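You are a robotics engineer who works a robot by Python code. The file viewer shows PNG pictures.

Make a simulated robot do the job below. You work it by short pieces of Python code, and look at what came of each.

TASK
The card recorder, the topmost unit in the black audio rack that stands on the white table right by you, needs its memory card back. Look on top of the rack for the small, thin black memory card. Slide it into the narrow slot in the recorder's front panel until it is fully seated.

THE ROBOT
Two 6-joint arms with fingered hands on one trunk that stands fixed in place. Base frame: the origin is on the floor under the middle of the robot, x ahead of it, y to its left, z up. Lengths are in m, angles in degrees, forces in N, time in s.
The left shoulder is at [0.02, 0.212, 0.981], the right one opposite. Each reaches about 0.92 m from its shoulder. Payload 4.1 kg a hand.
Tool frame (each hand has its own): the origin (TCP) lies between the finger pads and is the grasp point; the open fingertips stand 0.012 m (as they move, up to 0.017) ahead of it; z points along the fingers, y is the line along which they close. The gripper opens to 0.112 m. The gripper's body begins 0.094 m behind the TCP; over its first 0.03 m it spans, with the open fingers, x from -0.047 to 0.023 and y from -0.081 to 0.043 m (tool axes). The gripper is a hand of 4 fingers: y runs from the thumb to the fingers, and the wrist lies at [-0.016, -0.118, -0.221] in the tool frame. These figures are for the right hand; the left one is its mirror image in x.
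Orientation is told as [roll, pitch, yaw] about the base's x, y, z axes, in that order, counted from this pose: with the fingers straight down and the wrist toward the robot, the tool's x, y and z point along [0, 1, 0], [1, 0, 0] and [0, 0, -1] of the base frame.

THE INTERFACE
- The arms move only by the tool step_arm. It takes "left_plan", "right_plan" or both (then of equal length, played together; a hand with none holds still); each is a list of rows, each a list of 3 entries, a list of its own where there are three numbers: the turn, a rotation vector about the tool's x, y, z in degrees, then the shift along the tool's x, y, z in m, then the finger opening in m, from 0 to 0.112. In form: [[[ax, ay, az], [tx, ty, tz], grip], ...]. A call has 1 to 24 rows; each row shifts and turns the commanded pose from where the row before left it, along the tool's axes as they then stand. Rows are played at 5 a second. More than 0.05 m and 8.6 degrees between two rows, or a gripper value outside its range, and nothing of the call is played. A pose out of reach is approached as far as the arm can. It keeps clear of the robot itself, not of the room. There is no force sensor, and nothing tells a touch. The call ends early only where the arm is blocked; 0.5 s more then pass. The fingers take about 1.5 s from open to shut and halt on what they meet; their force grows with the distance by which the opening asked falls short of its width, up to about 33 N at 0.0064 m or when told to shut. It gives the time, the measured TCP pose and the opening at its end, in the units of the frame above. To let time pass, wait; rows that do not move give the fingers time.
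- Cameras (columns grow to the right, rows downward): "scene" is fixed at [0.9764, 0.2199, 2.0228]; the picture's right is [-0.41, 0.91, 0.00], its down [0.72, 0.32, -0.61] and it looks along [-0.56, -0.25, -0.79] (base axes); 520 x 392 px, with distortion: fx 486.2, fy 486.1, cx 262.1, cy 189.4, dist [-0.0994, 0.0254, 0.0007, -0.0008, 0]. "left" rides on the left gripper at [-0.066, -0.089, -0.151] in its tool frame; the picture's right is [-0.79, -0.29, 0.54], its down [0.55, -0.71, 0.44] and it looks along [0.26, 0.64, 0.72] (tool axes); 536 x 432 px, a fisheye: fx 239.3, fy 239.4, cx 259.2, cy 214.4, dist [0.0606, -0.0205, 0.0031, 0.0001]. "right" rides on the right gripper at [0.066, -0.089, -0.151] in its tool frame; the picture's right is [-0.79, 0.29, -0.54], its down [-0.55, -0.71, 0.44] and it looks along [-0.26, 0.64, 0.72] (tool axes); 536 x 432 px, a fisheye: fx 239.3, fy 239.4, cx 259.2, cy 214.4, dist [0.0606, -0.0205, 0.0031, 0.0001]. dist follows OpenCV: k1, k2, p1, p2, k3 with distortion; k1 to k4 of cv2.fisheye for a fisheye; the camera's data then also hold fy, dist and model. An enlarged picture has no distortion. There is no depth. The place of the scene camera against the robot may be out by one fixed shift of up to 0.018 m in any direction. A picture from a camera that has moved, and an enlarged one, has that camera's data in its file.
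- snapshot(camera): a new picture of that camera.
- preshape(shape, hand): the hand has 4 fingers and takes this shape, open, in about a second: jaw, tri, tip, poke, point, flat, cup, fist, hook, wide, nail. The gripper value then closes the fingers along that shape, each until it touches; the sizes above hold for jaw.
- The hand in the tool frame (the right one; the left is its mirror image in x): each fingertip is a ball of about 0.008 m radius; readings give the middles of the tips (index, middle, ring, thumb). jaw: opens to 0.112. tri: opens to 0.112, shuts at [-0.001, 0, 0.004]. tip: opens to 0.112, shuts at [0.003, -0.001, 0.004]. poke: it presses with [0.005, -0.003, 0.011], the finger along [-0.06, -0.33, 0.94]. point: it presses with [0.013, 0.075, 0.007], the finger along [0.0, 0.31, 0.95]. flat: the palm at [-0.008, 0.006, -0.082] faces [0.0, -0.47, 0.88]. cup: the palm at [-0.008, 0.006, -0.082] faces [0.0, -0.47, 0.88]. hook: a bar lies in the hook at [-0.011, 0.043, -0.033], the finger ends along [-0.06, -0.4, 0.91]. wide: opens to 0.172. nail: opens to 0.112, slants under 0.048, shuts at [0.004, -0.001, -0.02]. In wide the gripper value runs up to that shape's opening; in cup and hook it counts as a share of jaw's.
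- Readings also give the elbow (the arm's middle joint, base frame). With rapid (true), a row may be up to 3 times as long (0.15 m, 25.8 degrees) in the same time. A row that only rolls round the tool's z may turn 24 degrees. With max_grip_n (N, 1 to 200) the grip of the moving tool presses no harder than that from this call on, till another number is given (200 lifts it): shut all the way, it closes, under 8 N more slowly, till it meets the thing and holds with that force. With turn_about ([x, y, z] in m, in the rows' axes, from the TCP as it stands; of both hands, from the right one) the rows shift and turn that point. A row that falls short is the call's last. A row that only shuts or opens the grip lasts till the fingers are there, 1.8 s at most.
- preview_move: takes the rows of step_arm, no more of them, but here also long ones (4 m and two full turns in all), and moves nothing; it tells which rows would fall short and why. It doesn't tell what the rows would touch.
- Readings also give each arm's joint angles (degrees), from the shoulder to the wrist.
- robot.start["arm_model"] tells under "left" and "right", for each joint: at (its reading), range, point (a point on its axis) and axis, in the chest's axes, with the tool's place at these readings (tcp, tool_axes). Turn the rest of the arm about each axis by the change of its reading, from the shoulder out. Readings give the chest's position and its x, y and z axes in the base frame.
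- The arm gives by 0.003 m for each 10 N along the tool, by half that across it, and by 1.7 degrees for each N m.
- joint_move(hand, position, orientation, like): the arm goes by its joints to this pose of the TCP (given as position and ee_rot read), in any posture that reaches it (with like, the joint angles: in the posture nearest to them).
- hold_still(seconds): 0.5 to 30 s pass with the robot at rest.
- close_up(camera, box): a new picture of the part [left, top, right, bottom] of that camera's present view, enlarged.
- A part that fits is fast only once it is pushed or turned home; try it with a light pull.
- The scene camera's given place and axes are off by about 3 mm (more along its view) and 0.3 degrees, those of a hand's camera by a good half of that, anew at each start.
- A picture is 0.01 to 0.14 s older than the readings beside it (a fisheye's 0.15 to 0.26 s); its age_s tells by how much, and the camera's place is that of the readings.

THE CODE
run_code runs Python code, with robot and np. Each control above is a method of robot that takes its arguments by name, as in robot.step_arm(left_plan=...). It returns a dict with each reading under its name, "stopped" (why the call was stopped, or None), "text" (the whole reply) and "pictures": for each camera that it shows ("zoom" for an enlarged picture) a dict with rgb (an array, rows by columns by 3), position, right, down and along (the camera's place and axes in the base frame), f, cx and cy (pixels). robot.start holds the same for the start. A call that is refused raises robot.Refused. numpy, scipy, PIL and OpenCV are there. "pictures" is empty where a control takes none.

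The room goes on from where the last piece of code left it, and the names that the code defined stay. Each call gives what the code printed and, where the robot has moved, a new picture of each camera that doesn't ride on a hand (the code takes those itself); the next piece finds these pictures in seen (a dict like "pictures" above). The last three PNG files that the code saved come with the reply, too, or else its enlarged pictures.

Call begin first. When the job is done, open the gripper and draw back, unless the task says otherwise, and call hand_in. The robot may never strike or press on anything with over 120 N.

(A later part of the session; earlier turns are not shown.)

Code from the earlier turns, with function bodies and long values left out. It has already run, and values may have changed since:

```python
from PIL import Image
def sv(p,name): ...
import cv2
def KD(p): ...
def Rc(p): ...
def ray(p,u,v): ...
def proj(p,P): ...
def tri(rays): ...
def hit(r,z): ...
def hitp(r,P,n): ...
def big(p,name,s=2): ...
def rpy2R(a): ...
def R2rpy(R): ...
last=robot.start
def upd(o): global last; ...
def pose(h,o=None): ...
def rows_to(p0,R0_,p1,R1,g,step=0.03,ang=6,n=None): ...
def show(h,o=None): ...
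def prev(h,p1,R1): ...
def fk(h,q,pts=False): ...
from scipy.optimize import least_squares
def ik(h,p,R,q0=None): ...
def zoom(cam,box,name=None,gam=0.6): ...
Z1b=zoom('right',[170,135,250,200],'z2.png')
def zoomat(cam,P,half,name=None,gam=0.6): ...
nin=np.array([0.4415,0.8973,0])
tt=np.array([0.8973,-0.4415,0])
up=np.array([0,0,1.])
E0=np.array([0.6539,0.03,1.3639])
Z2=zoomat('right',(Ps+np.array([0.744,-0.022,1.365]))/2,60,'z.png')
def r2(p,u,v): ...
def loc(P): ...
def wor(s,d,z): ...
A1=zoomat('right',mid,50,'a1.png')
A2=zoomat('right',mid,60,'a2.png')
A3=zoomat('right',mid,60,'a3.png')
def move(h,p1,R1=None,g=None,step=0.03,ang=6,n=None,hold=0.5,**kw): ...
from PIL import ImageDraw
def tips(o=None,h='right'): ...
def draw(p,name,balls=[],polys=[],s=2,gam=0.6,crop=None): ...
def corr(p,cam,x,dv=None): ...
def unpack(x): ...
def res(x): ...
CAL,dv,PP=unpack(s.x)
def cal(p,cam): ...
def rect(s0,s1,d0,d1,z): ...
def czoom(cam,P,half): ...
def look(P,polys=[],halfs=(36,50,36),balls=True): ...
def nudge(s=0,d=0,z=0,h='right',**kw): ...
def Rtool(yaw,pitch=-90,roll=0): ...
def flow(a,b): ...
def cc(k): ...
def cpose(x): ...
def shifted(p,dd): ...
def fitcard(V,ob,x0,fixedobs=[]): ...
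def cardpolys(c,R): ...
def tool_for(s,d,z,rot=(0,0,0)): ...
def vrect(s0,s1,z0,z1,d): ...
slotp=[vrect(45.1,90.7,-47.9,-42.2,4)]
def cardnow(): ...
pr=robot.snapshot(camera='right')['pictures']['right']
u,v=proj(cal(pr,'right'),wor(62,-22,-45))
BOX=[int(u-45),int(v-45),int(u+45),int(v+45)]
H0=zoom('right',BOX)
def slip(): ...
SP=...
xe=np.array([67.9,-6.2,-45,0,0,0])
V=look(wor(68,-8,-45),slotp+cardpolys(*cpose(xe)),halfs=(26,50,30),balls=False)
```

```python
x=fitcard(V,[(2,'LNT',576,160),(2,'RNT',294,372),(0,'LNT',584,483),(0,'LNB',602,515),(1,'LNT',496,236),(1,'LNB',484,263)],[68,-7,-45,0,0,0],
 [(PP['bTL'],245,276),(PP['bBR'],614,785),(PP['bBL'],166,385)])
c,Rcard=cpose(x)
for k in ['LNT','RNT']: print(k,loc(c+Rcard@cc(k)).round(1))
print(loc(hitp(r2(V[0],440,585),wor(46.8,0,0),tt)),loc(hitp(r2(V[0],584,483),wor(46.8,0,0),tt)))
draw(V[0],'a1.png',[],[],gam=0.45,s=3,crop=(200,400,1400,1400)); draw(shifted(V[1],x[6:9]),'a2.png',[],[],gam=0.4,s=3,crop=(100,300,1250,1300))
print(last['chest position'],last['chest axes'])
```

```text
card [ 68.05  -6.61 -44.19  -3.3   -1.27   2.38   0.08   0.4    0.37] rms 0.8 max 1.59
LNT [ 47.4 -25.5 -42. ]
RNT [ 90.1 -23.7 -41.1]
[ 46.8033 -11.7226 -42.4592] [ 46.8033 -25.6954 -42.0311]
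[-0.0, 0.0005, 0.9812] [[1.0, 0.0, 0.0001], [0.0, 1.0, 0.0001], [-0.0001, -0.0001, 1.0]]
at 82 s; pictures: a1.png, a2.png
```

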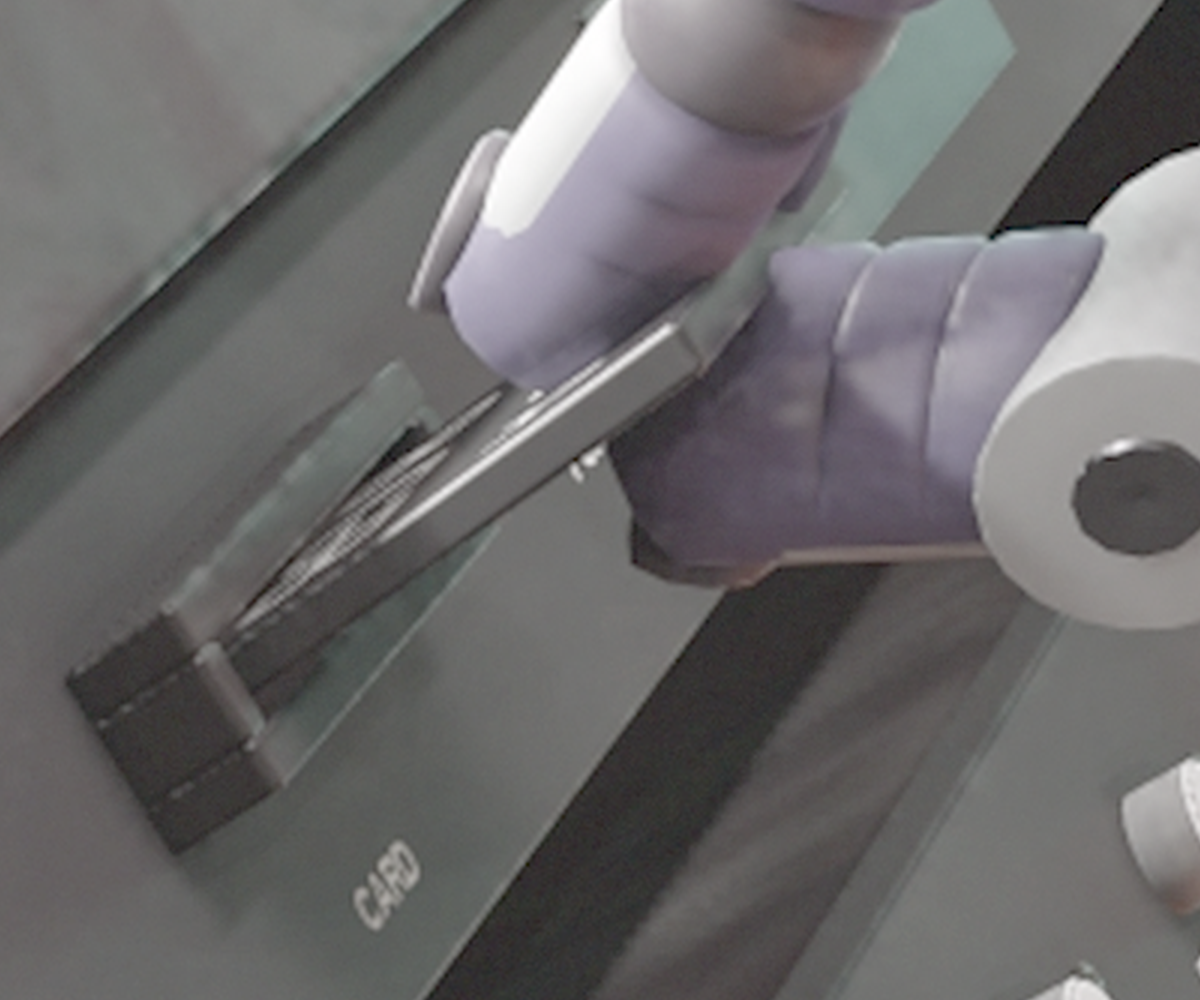

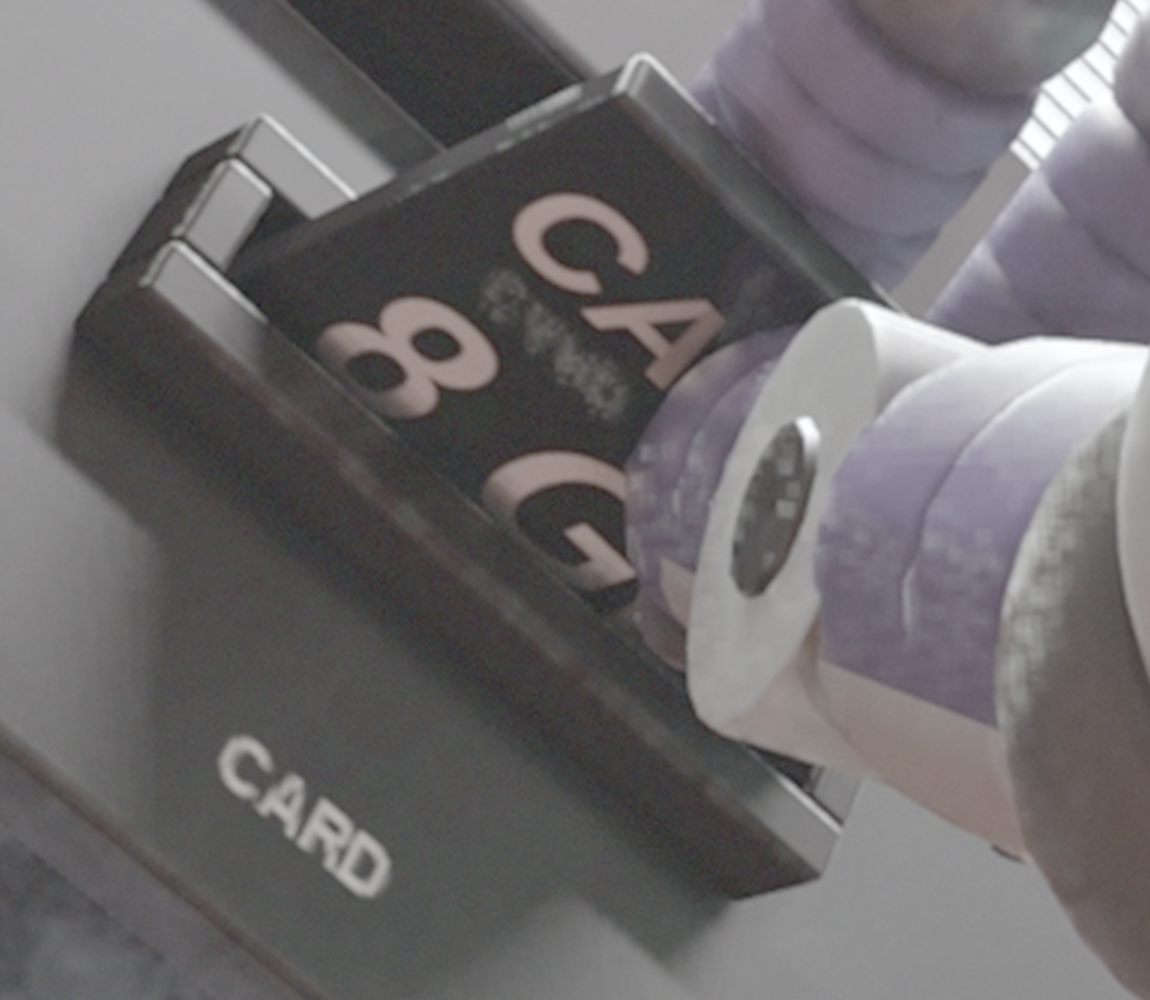

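```python
nudge(z=-1.0,step=0.0005,hold=0)
nudge(d=3,z=-0.4,step=0.001,hold=0.8)
xe=np.array([67.9,-4.2,-45,0,0,0])
V=look(wor(68,-8,-45),slotp+cardpolys(*cpose(xe)),halfs=(26,50,30),balls=False)
```

```text
t 82.5 right [0.7053, -0.02, 1.3186] [-128.2, -81.9, -177.1] open 0.002 J [-10.6, 47.7, 0.0, 65.9, -52.6, -71.6, 33.4] elbow [0.3144, -0.2344, 1.2099] stopped None
  loc [ 68.2 -22.2 -45.3] err mm (s,d,z) [ 1.5 -1.8 -0.1] deg [-0.24  0.17 -0.16]
  ft [[0.0071, 0.0084, 0.0039], [-0.0108, 0.0059, 0.0039], [-0.0282, -0.025, -0.0629], [-0.0009, -0.0068, 0.0021]] tips [array([ 60.8, -17.8, -37.4]), array([ 78.7, -20.5, -37.9]), array([ 70.2, -19.8, -51.7])]
t 84.4 right [0.7056, -0.0199, 1.3185] [-129.3, -81.6, -176.1] open 0.0023 J [-10.8, 47.9, 0.0, 65.7, -52.3, -71.7, 33.1] elbow [0.3141, -0.2329, 1.2102] stopped None
  loc [ 68.4 -21.9 -45.4] err mm (s,d,z) [ 1.7 -4.6  0.2] deg [-0.06 -0.12 -0.25]
  ft [[0.0071, 0.0084, 0.0039], [-0.0108, 0.0059, 0.0039], [-0.0282, -0.025, -0.0629], [-0.0009, -0.0068, 0.0021]] tips [array([ 61. , -17.6, -37.5]), array([ 78.9, -20.3, -38. ]), array([ 70.5, -19.5, -51.8])]
tips [array([ 61. , -17.6, -37.5]), array([ 78.9, -20.3, -38. ]), array([ 89.5, -86.6, -72.8]), array([ 70.5, -19.5, -51.8])]
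at 84 s; pictures: scene, a1.png, a2.png, a3.png
```

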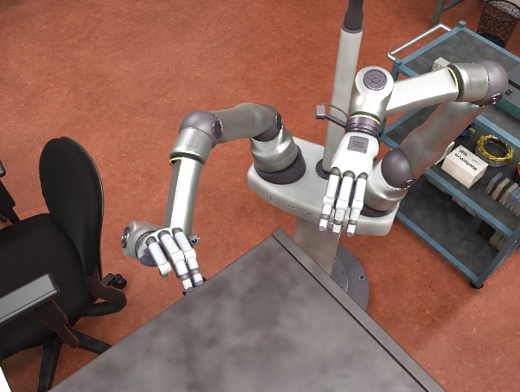

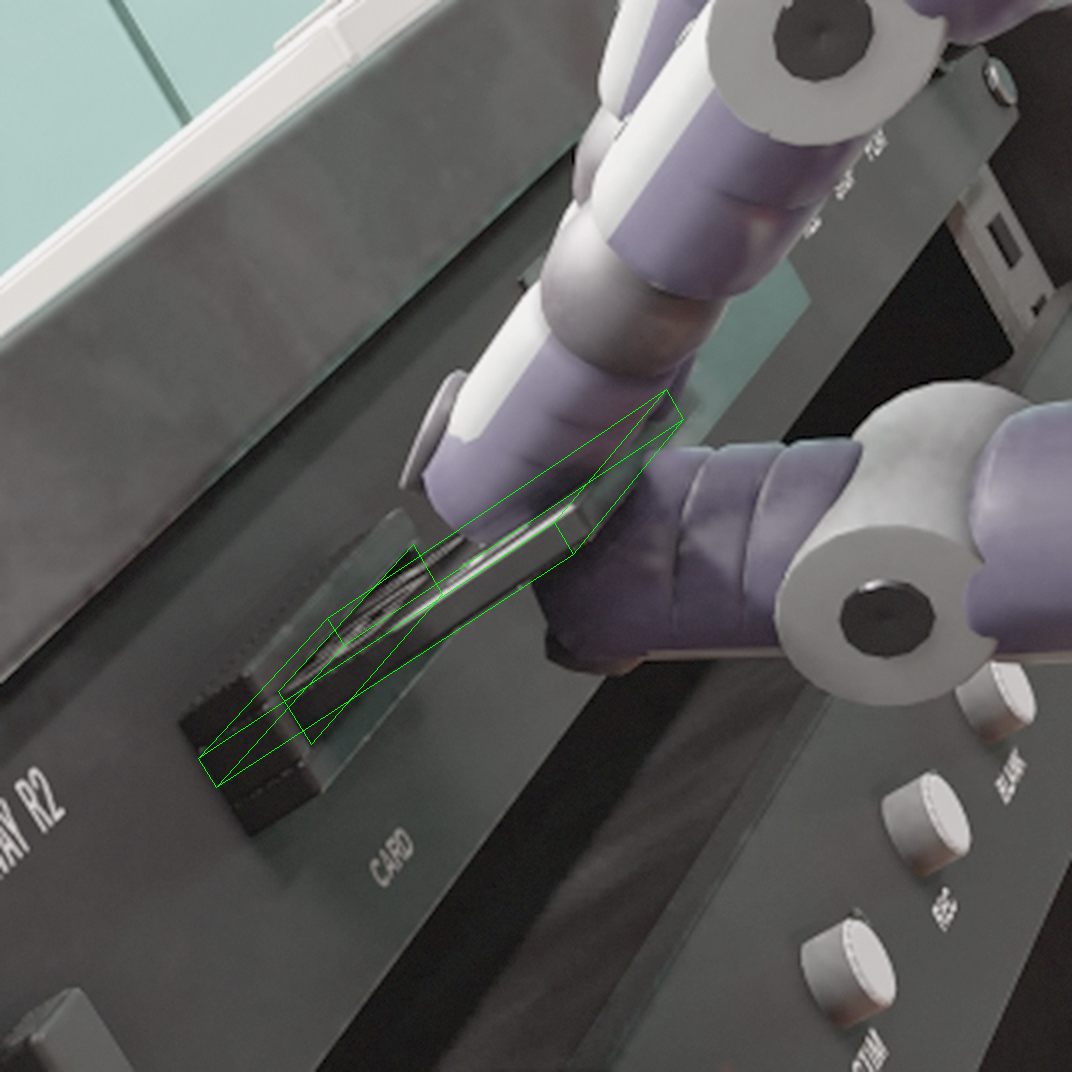

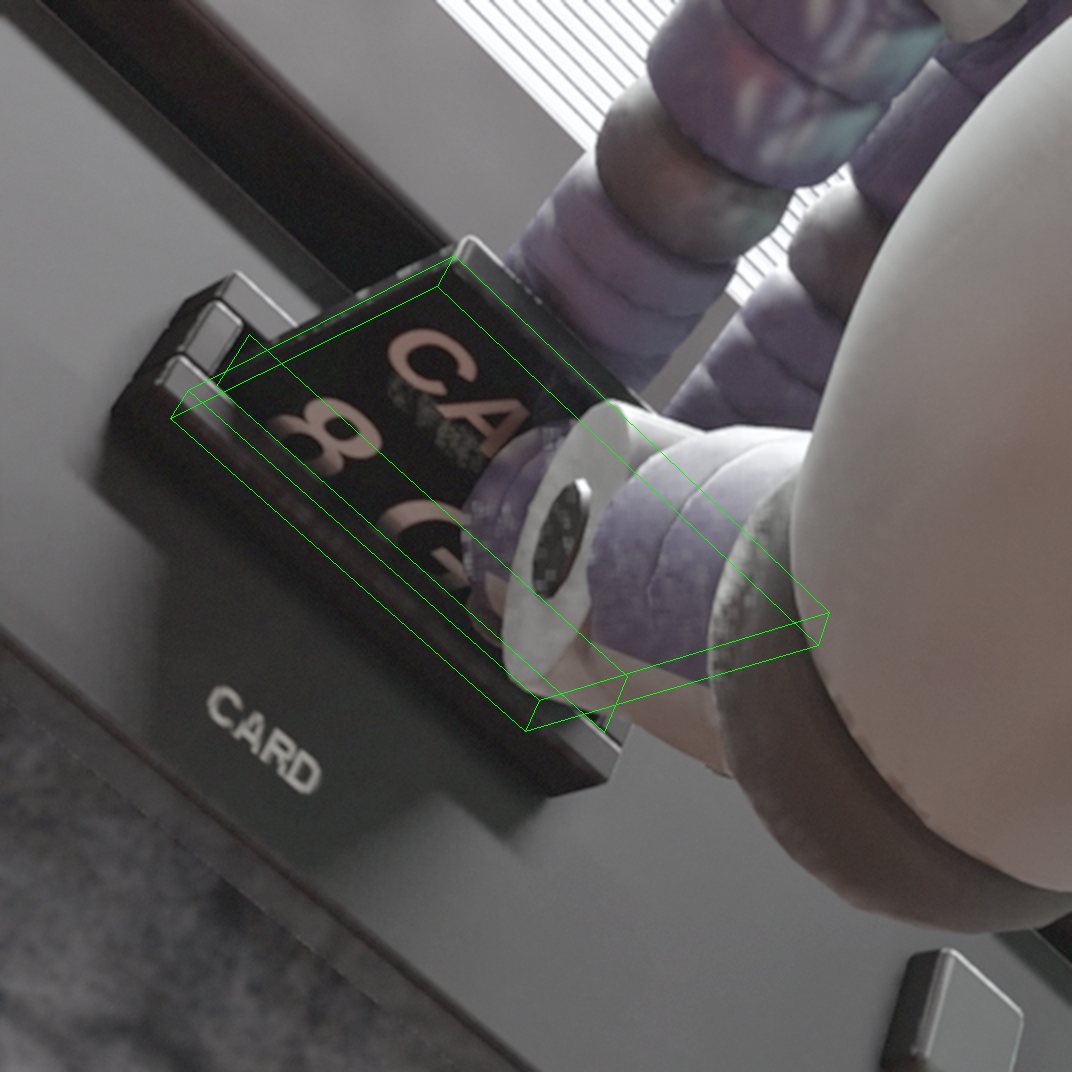

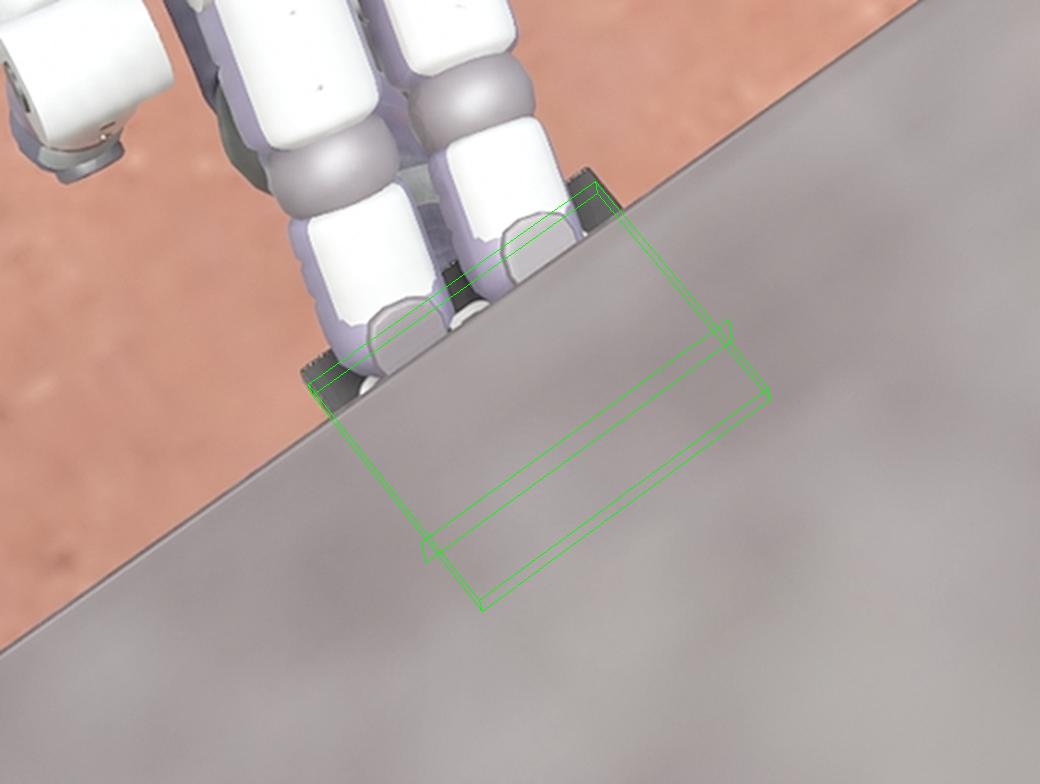

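```python
nudge(d=-3,step=0.001,hold=0.8)
def enh(p,box,name,lo=0,hi=40,s=4,blur=0.8):
    a=p['rgb'].astype(np.float32); a=cv2.GaussianBlur(a,(0,0),blur)
    a=a[box[1]//2:box[3]//2,box[0]//2:box[2]//2]
    a=np.clip((a-lo)/(hi-lo),0,1)**0.7*255
    im=Image.fromarray(a.astype(np.uint8)); im=im.resize((im.width*s,im.height*s),Image.BICUBIC); im.save(name); return im
enh(A2,(80,420,600,800),'a1.png'); enh(Z1b,(260,430,730,810),'a2.png'); enh(A1,(130,460,610,720),'a3.png')
for p in [A1,A2,Z1b,Z2]: print(loc(p['position']).round(0))
```

```text
t 86.2 right [0.7034, -0.0196, 1.3176] [-129.0, -81.8, -176.2] open 0.0022 J [-10.7, 47.8, 0.0, 65.9, -52.4, -71.9, 33.1] elbow [0.3141, -0.2329, 1.2102] stopped None
  loc [ 66.3 -22.7 -46.3] err mm (s,d,z) [-0.4 -2.3 -0.7] deg [-0.12  0.08 -0.05]
  ft [[0.0071, 0.0084, 0.0039], [-0.0108, 0.0059, 0.0039], [-0.0282, -0.025, -0.0629], [-0.0009, -0.0068, 0.0021]] tips [array([ 58.9, -18.3, -38.4]), array([ 76.8, -21. , -38.9]), array([ 68.4, -20.2, -52.7])]
[ -78. -262.   94.]
[  12. -243.  -75.]
[ -51. -358.  -56.]
[  -0. -277.  -72.]
at 86 s; pictures: scene, a1.png, a2.png, a3.png
```

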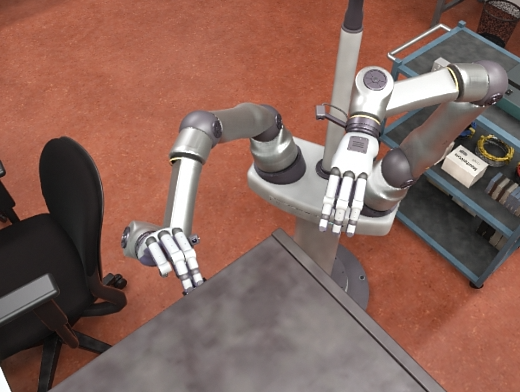

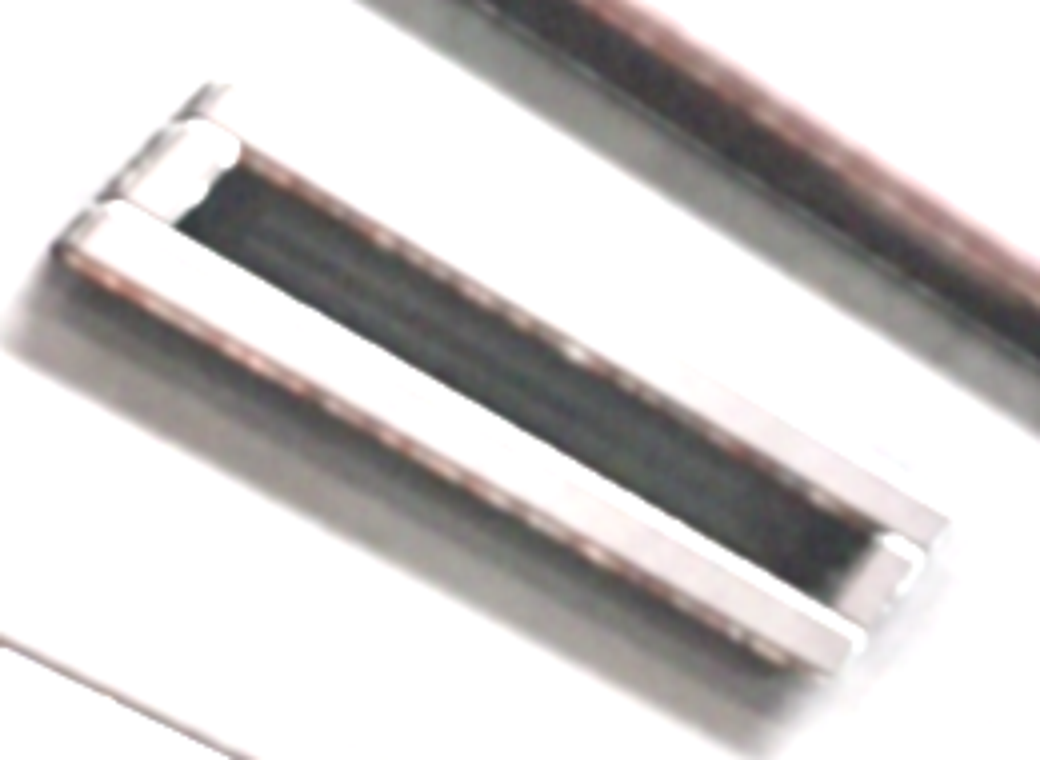

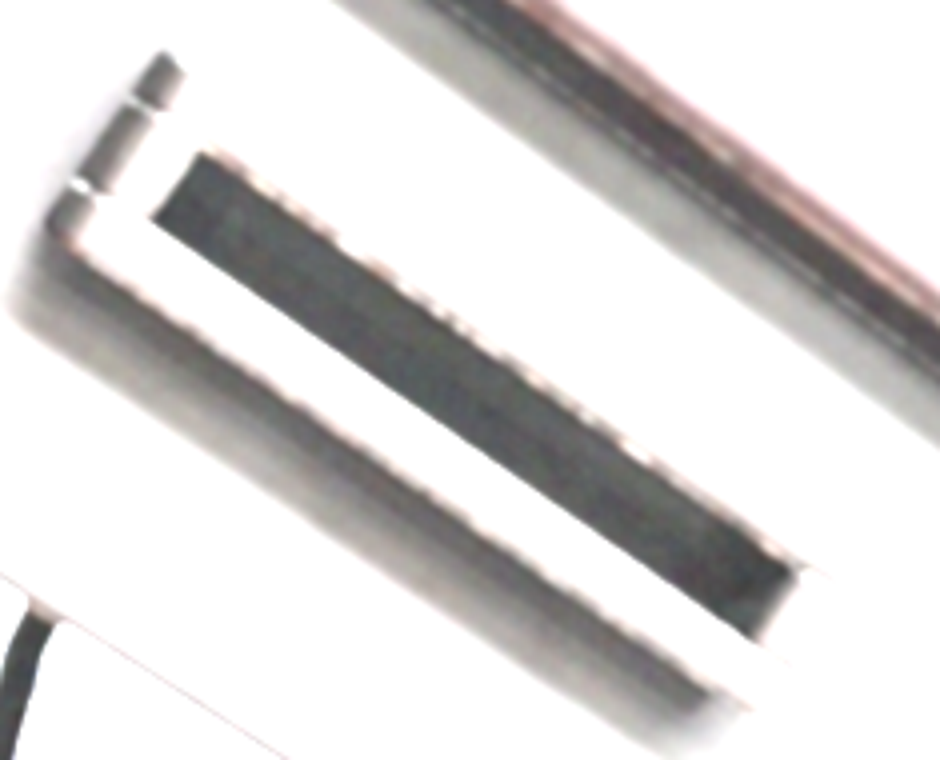

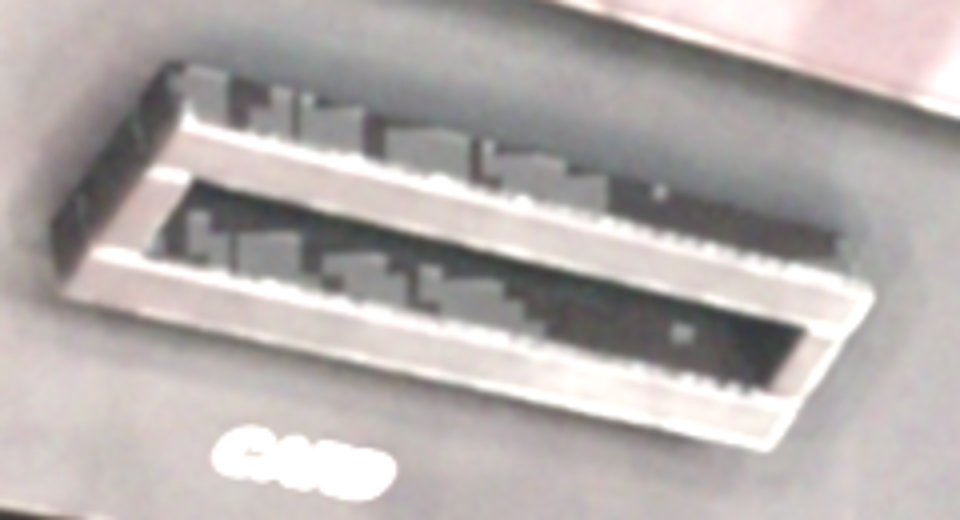

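```python
def rectify(p,d,s0=38,s1=98,z0=-53,z1=-37,k=16):
    S,Zz=np.meshgrid(np.arange(s0,s1,1/k),np.arange(z1,z0,-1/k))
    P=E0+(S[...,None]*tt+d*nin+Zz[...,None]*up)/1000
    c=(P-p['position'])@Rc(p)
    u=(p['cx']+p['f']*c[...,0]/c[...,2]).astype(np.float32); v=(p['cy']+p['f']*c[...,1]/c[...,2]).astype(np.float32)
    return cv2.remap(p['rgb'].astype(np.float32).mean(2),u,v,cv2.INTER_CUBIC)
def align(p,pts):
    def f(x): 
        q=shifted(p,x); return np.r_[np.concatenate([(proj(q,PP[k])+.5)*2-.5-np.array(a) for k,a in pts.items()]),x/10]
    return shifted(p,least_squares(f,np.zeros(3)).x)
QA2=corr(A2,'right',CAL['right'],dv['A2']); QA3=corr(A3,'right',CAL['right'],dv['A3']); QA1=corr(A1,'right',CAL['right'],dv['A1'])
QZ2=align(cal(Z2,'right'),{'bTL':(208,478),'bTR':(516,684),'bBR':(470,753),'bBL':(157,559)})
QZ1=align(cal(Z1b,'right'),{'bTL':(347,457),'bTR':(695,705),'bBR':(637,784),'bBL':(293,548)})
ims=[]
for q in [QA2,QZ2,QZ1,QA1]:
    a=rectify(q,4); a=cv2.GaussianBlur(a,(0,0),sigmaX=8,sigmaY=1.5)
    m=a[100:160,250:700]; lo,hi=np.percentile(m,1)-3,np.percentile(m,99)+3
    ims.append(np.clip((a-lo)/(hi-lo),0,1)*255)
    print(loc(q['position']).round(0),rectify(q,4)[80:184:4,250:700].mean(1).round(1))
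Image.fromarray(np.vstack(ims).astype(np.uint8)).save('a1.png')
```

```text
[  16. -242.  -73.] [ 17.7  20.3  17.   10.4   7.4   7.4   7.5   7.9   8.7   9.2   9.7   9.5
   8.9   8.2   8.    8.1   9.2  10.    9.3   8.9   8.5   7.7   5.6   6.9
  55.7 109.5]
[   4. -276.  -73.] [ 18.6  16.4  11.5   8.4   8.2   9.    9.4   8.8   8.4   8.4   8.4   8.2
   8.1   8.1   7.9   7.8   7.7   7.2   7.5   8.1   6.9   4.3  28.3  83.4
 115.7  87.1]
[ -46. -355.  -62.] [ 33.5  32.   19.8   9.4   9.3  10.6  10.5  10.5  10.4  10.1  10.2  10.3
   9.5   8.9   9.3   9.3   9.3   9.6   9.6   9.6   9.8   9.8   9.9  28.1
  75.2 108.7]
[ -73. -260.   95.] [30.7 12.9  4.5  5.6  6.5  7.   7.4  8.   9.1 10.7 11.7 11.9 12.3 12.6
 13.  13.4 13.5 13.7 13.8 14.  14.  17.  26.2 34.1 37.7 43.2]
at 86 s; pictures: a1.png
```

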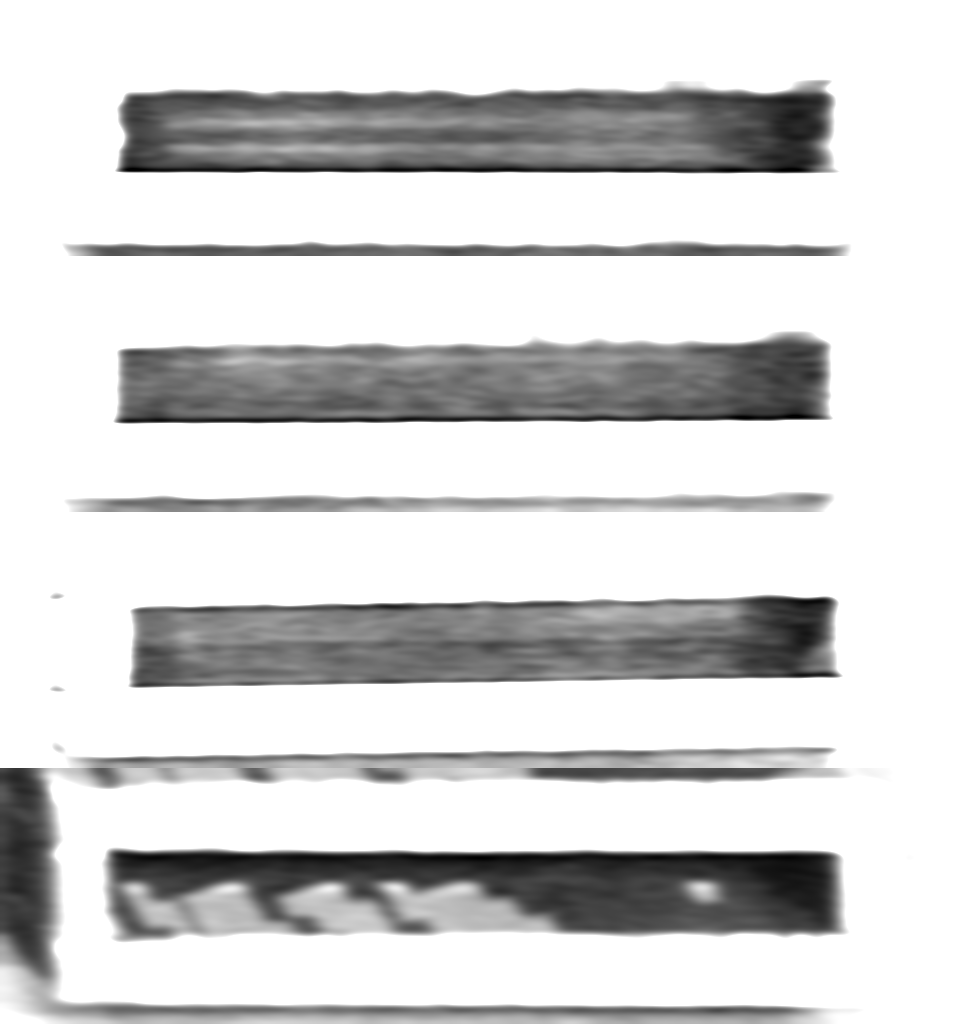

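```python
nudge(d=-2.5,step=0.001,hold=0.8)
slotp=[vrect(45.9,89.9,-47.3,-42.7,4)]
xe=np.array([67.9,-8.5,-45,0,0,0])
V=look(wor(68,-8,-45),slotp+cardpolys(*cpose(xe)),halfs=(26,50,30),balls=False)
```

```text
t 87.8 right [0.7037, -0.0204, 1.3174] [-128.6, -81.8, -176.6] open 0.0025 J [-10.6, 47.8, 0.0, 65.9, -52.5, -71.9, 33.3] elbow [0.3156, -0.2344, 1.2107] stopped None
  loc [ 66.9 -23.2 -46.5] err mm (s,d,z) [ 0.2 -0.4 -0.9] deg [-0.17  0.07 -0.06]
  ft [[0.0077, 0.0075, 0.0036], [-0.0108, 0.0059, 0.0039], [-0.0282, -0.025, -0.0629], [-0.0009, -0.0068, 0.0021]] tips [array([ 59. , -19. , -39.6]), array([ 77.4, -21.5, -39.1]), array([ 69. , -20.8, -52.9])]
tips [array([ 59. , -19. , -39.6]), array([ 77.4, -21.5, -39.1]), array([ 88.2, -87.9, -73.7]), array([ 69. , -20.8, -52.9])]
at 88 s; pictures: scene, a1.png, a2.png, a3.png
```

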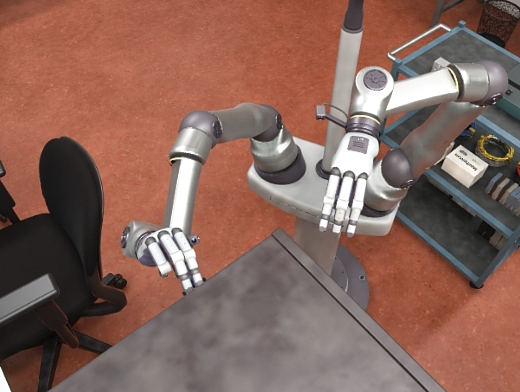

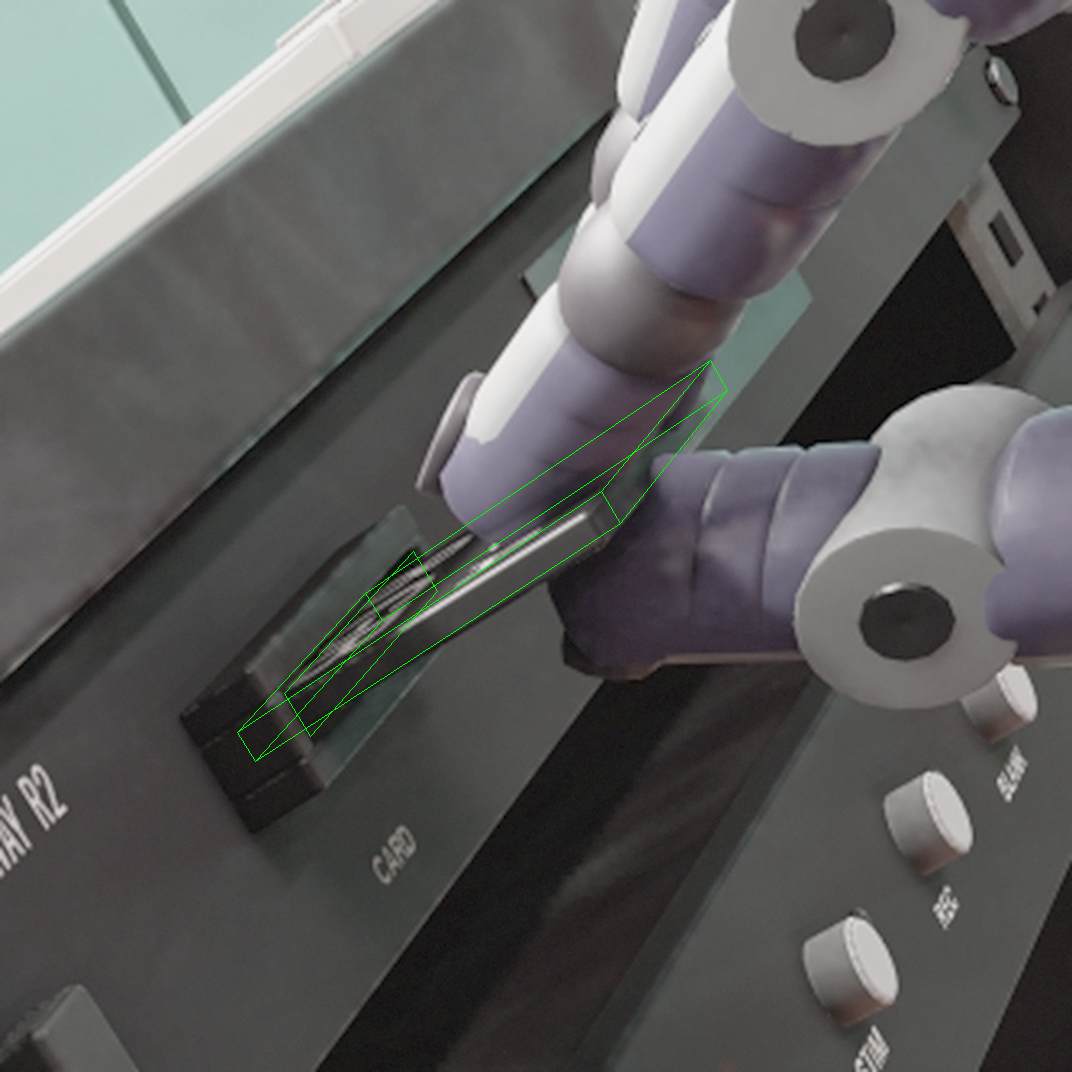

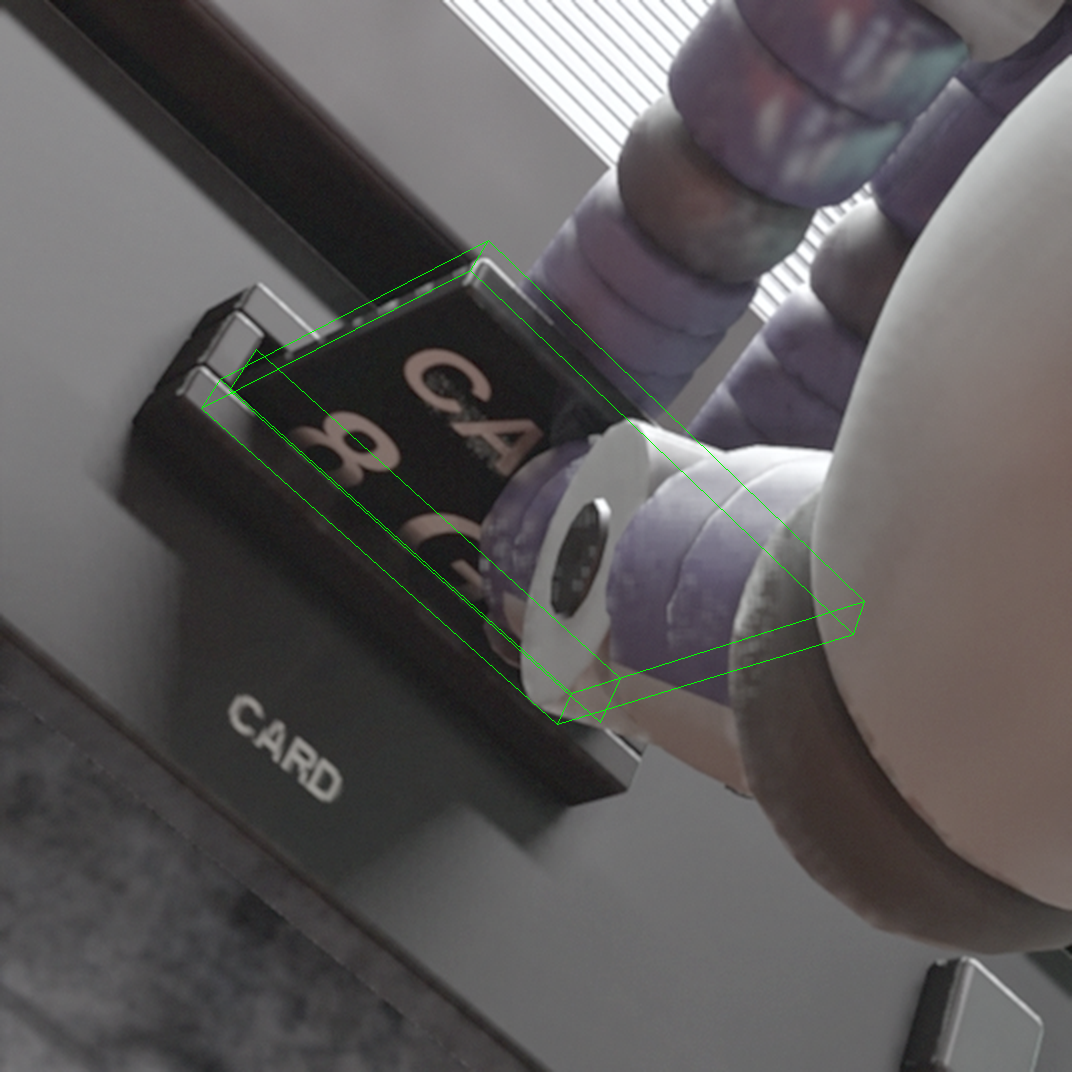

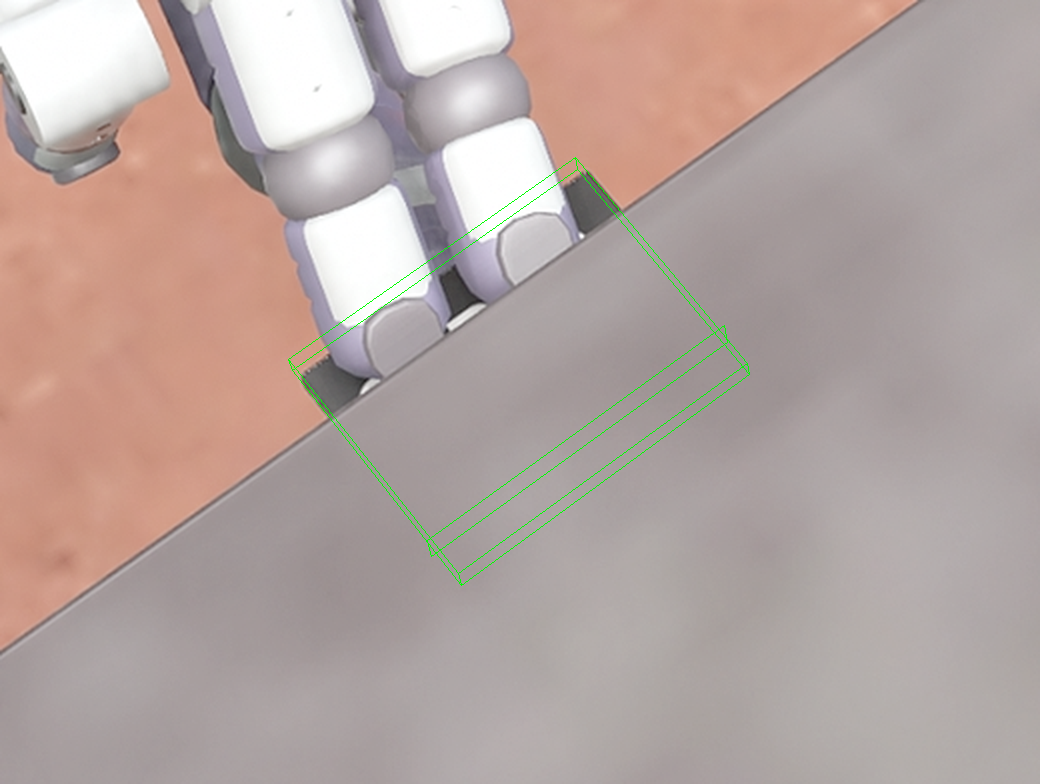

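```python
def boxfor(cam,P,half):
    p=robot.snapshot(camera=cam)['pictures'][cam]; u,v=proj(p,P); return [int(u-half),int(v-half),int(u+half),int(v+half)]
LB=boxfor('left',wor(68,-8,-45),26); SB=boxfor('scene',wor(68,-8,-45),30)
def g_(p): 
    a=cv2.cvtColor(p['rgb'],cv2.COLOR_RGB2GRAY).astype(np.float32); return cv2.resize((a/255)**0.6,None,fx=2,fy=2,interpolation=cv2.INTER_CUBIC)
class Tr:
    def __init__(s,ref,uv,box):
        s.uv=np.array(uv,float); s.box=box; a=g_(ref); u,v=map(int,uv); s.T=a[v+box[1]:v+box[3],u+box[0]:u+box[2]].copy()
    def __call__(s,p,rad=70):
        a=g_(p); u,v=map(int,s.uv); b=s.box
        x0,y0=max(0,u+b[0]-rad),max(0,v+b[1]-rad)
        r=cv2.matchTemplate(a[y0:v+b[3]+rad,x0:u+b[2]+rad],s.T,cv2.TM_CCOEFF_NORMED); _,m,_,l=cv2.minMaxLoc(r)
        s.uv=np.array([x0+l[0]-b[0],y0+l[1]-b[1]],float); return s.uv,m
Lr=cal(zoom('left',LB),'left'); Sr=cal(zoom('scene',SB),'scene')
def remap_(src,dst,uv): o,d=r2(src,*uv); return (proj(dst,o+d*0.4)+.5)*2-.5
tL=Tr(Lr,remap_(V[0],Lr,(587,513)).round(),(-70,-25,30,50))
def track():
    Lp=cal(zoom('left',LB),'left'); uv,m=tL(Lp)
    P=loc(hitp(r2(Lp,*uv),wor(46.6,0,0),tt)); print('   LNT',P.round(1),'match %.2f'%m,' front d %.1f'%(P[1]+36.2),' rear z %.1f'%(P[2]-1.6)); return P
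track()
for i in range(3):
    nudge(d=1.7,step=0.001,hold=0.5); track()
```

```text
LNT [ 46.6 -24.8 -44.3] match 1.00  front d 11.4  rear z -45.9
t 89.2 right [0.7048, -0.0203, 1.3166] [-129.1, -81.8, -176.2] open 0.0029 J [-10.6, 47.8, 0.0, 66.2, -52.3, -72.0, 33.0] elbow [0.3156, -0.2344, 1.2107] stopped None
  loc [ 67.9 -22.7 -47.3] err mm (s,d,z) [ 1.2 -1.5 -1.7] deg [-0.1   0.08 -0.15]
  ft [[0.0077, 0.0075, 0.0036], [-0.0108, 0.0059, 0.0039], [-0.0282, -0.025, -0.0629], [-0.0009, -0.0068, 0.0021]] tips [array([ 60. , -18.4, -40.4]), array([ 78.3, -21. , -39.9]), array([ 69.9, -20.3, -53.7])]
   LNT [ 46.6 -24.8 -44.9] match 0.98  front d 11.4  rear z -46.5
t 90.3 right [0.7063, -0.0206, 1.3177] [-129.1, -81.7, -176.2] open 0.003 J [-10.7, 47.9, 0.0, 65.8, -52.4, -71.9, 33.2] elbow [0.318, -0.2355, 1.2088] stopped None
  loc [ 69.4 -22.3 -46.2] err mm (s,d,z) [ 2.6 -2.8 -0.6] deg [-0.1  -0.02 -0.15]
  ft [[0.0077, 0.0075, 0.0036], [-0.0108, 0.0059, 0.0039], [-0.0282, -0.025, -0.0629], [-0.0009, -0.0068, 0.0021]] tips [array([ 61.4, -18. , -39.3]), array([ 79.8, -20.6, -38.8]), array([ 71.4, -19.9, -52.6])]
   LNT [ 46.6 -24.7 -44.2] match 0.99  front d 11.5  rear z -45.8
t 91.3 right [0.7052, -0.0195, 1.3183] [-129.0, -81.7, -176.3] open 0.0029 J [-10.7, 48.0, 0.0, 65.6, -52.4, -71.8, 33.2] elbow [0.3177, -0.2346, 1.2094] stopped None
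  loc [ 67.9 -21.8 -45.6] err mm (s,d,z) [ 1.2 -4.  -0. ] deg [-0.11 -0.02 -0.15]
  ft [[0.0077, 0.0075, 0.0036], [-0.0108, 0.0057, 0.0026], [-0.0282, -0.025, -0.0629], [-0.0009, -0.0068, 0.0021]] tips [array([ 59.9, -17.5, -38.7]), array([ 78.2, -21.4, -38.5]), array([ 69.9, -19.4, -52. ])]
   LNT [ 46.6 -24.3 -43.6] match 0.97  front d 11.9  rear z -45.2
at 91 s; pictures: scene, 300_zoom.png, 304_zoom.png, 308_zoom.png
```

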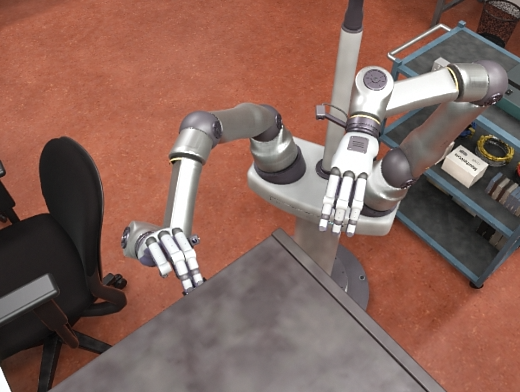

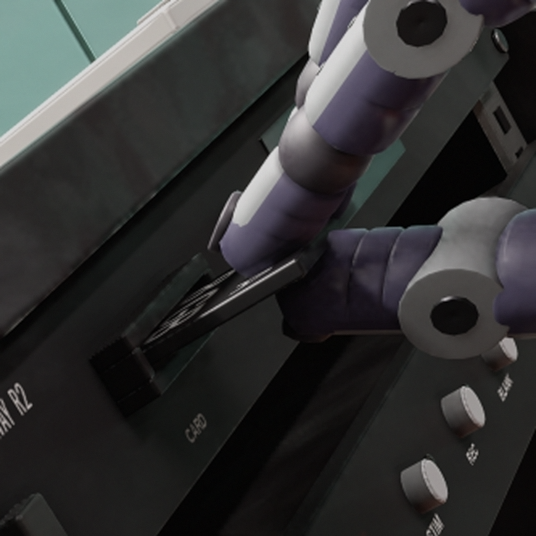

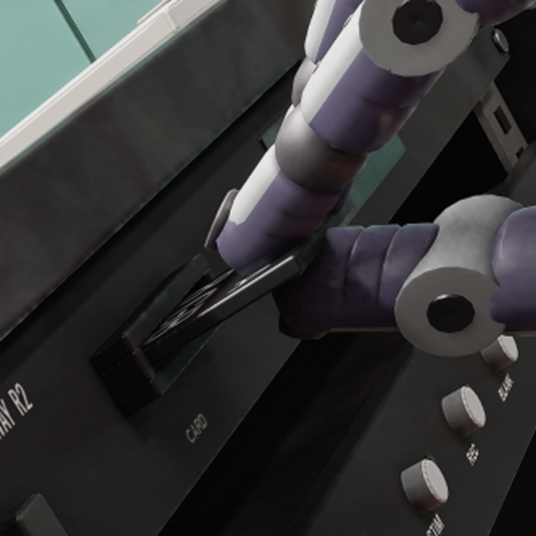

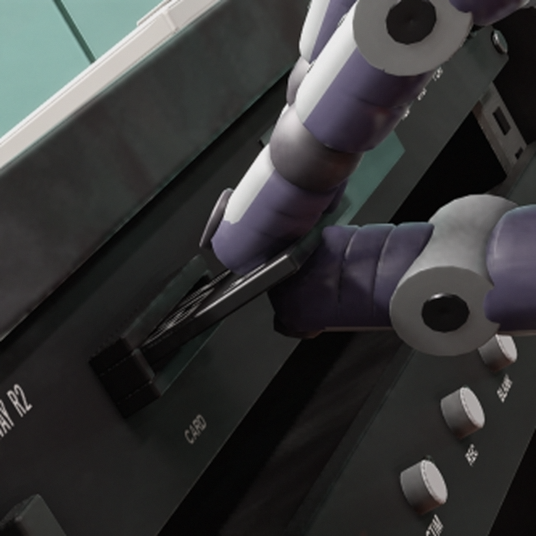

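```python
nudge(d=-3,step=0.001,hold=0.5); track()
import glob,os
fs=sorted(glob.glob('*_zoom.png')+glob.glob('*/*_zoom.png'),key=lambda f:int(os.path.basename(f).split('_')[0])); print(fs)
th=[Image.open(f).convert('RGB').resize((134,134)) for f in fs]
W=Image.new('RGB',(134*10,134*((len(th)+9)//10)))
for i,t in enumerate(th):
    ImageDraw.Draw(t).text((2,2),os.path.basename(fs[i]).split('_')[0],fill=(255,255,0)); W.paste(t,(134*(i%10),134*(i//10)))
W.save('a1.png')
```

```text
t 92.6 right [0.7051, -0.0192, 1.3184] [-128.7, -81.7, -176.6] open 0.0029 J [-10.7, 47.9, 0.0, 65.8, -52.5, -71.9, 33.2] elbow [0.313, -0.2367, 1.2087] stopped None
  loc [ 67.7 -21.5 -45.5] err mm (s,d,z) [ 1.  -0.8  0.1] deg [-0.15 -0.02 -0.16]
  ft [[0.0077, 0.0075, 0.0036], [-0.0108, 0.0057, 0.0026], [-0.0282, -0.025, -0.0629], [-0.0009, -0.0068, 0.0021]] tips [array([ 59.7, -17.3, -38.6]), array([ 77.9, -21.1, -38.4]), array([ 69.7, -19.1, -51.9])]
   LNT [ 46.6 -24.3 -44.3] match 0.99  front d 11.9  rear z -45.9
['pics/004_zoom.png', 'pics/010_zoom.png', 'pics/011_zoom.png', 'pics/018_zoom.png', 'pics/026_zoom.png', 'pics/039_zoom.png', 'pics/043_zoom.png', 'pics/047_zoom.png', 'pics/057_zoom.png', 'pics/059_zoom.png', 'pics/061_zoom.png', 'pics/064_zoom.png', 'pics/076_zoom.png', 'pics/078_zoom.png', 'pics/080_zoom.png', 'pics/092_zoom.png', 'pics/094_zoom.png', 'pics/096_zoom.png', 'pics/105_zoom.png', 'pics/107_zoom.png', 'pics/109_zoom.png', 'pics/115_zoom.png', 'pics/117_zoom.png', 'pics/119_zoom.png', 'pics/134_zoom.png', 'pics/136_zoom.png', 'pics/138_zoom.png', 'pics/144_zoom.png', 'pics/146_zoom.png', 'pics/148_zoom.png', 'pics/157_zoom.png', 'pics/159_zoom.png', 'pics/161_zoom.png', 'pics/170_zoom.png', 'pics/172_zoom.png', 'pics/174_zoom.png', 'pics/183_zoom.png', 'pics/185_zoom.png',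 'pics/187_zoom.png', 'pics/193_zoom.png', 'pics/195_zoom.png', 'pics/197_zoom.png', 'pics/200_zoom.png', 'pics/202_zoom.png', 'pics/204_zoom.png', 'pics/214_zoom.png', 'pics/216_zoom.png', 'pics/218_zoom.png', 'pics/226_zoom.png', 'pics/228_zoom.png', 'pics/230_zoom.png', 'pics/236_zoom.png', 'pics/238_zoom.png', 'pics/240_zoom.png', 'pics/243_zoom.png', 'pics/247_zoom.png', 'pics/249_zoom.png', 'pics/251_zoom.png', 'pics/253_zoom.png', 'pics/258_zoom.png', 'pics/260_zoom.png', 'pics/262_zoom.png', 'pics/264_zoom.png', 'pics/272_zoom.png', 'pics/274_zoom.png', 'pics/276_zoom.png', 'pics/286_zoom.png', 'pics/288_zoom.png', 'pics/290_zoom.png', 'pics/294_zoom.png', 'pics/295_zoom.png', 'pics/296_zoom.png', 'pics/300_zoom.png', 'pics/304_zoom.png', 'pics/308_zoom.png', 'pics/313_zoom.png']
at 93 s; pictures: scene, a1.png
```

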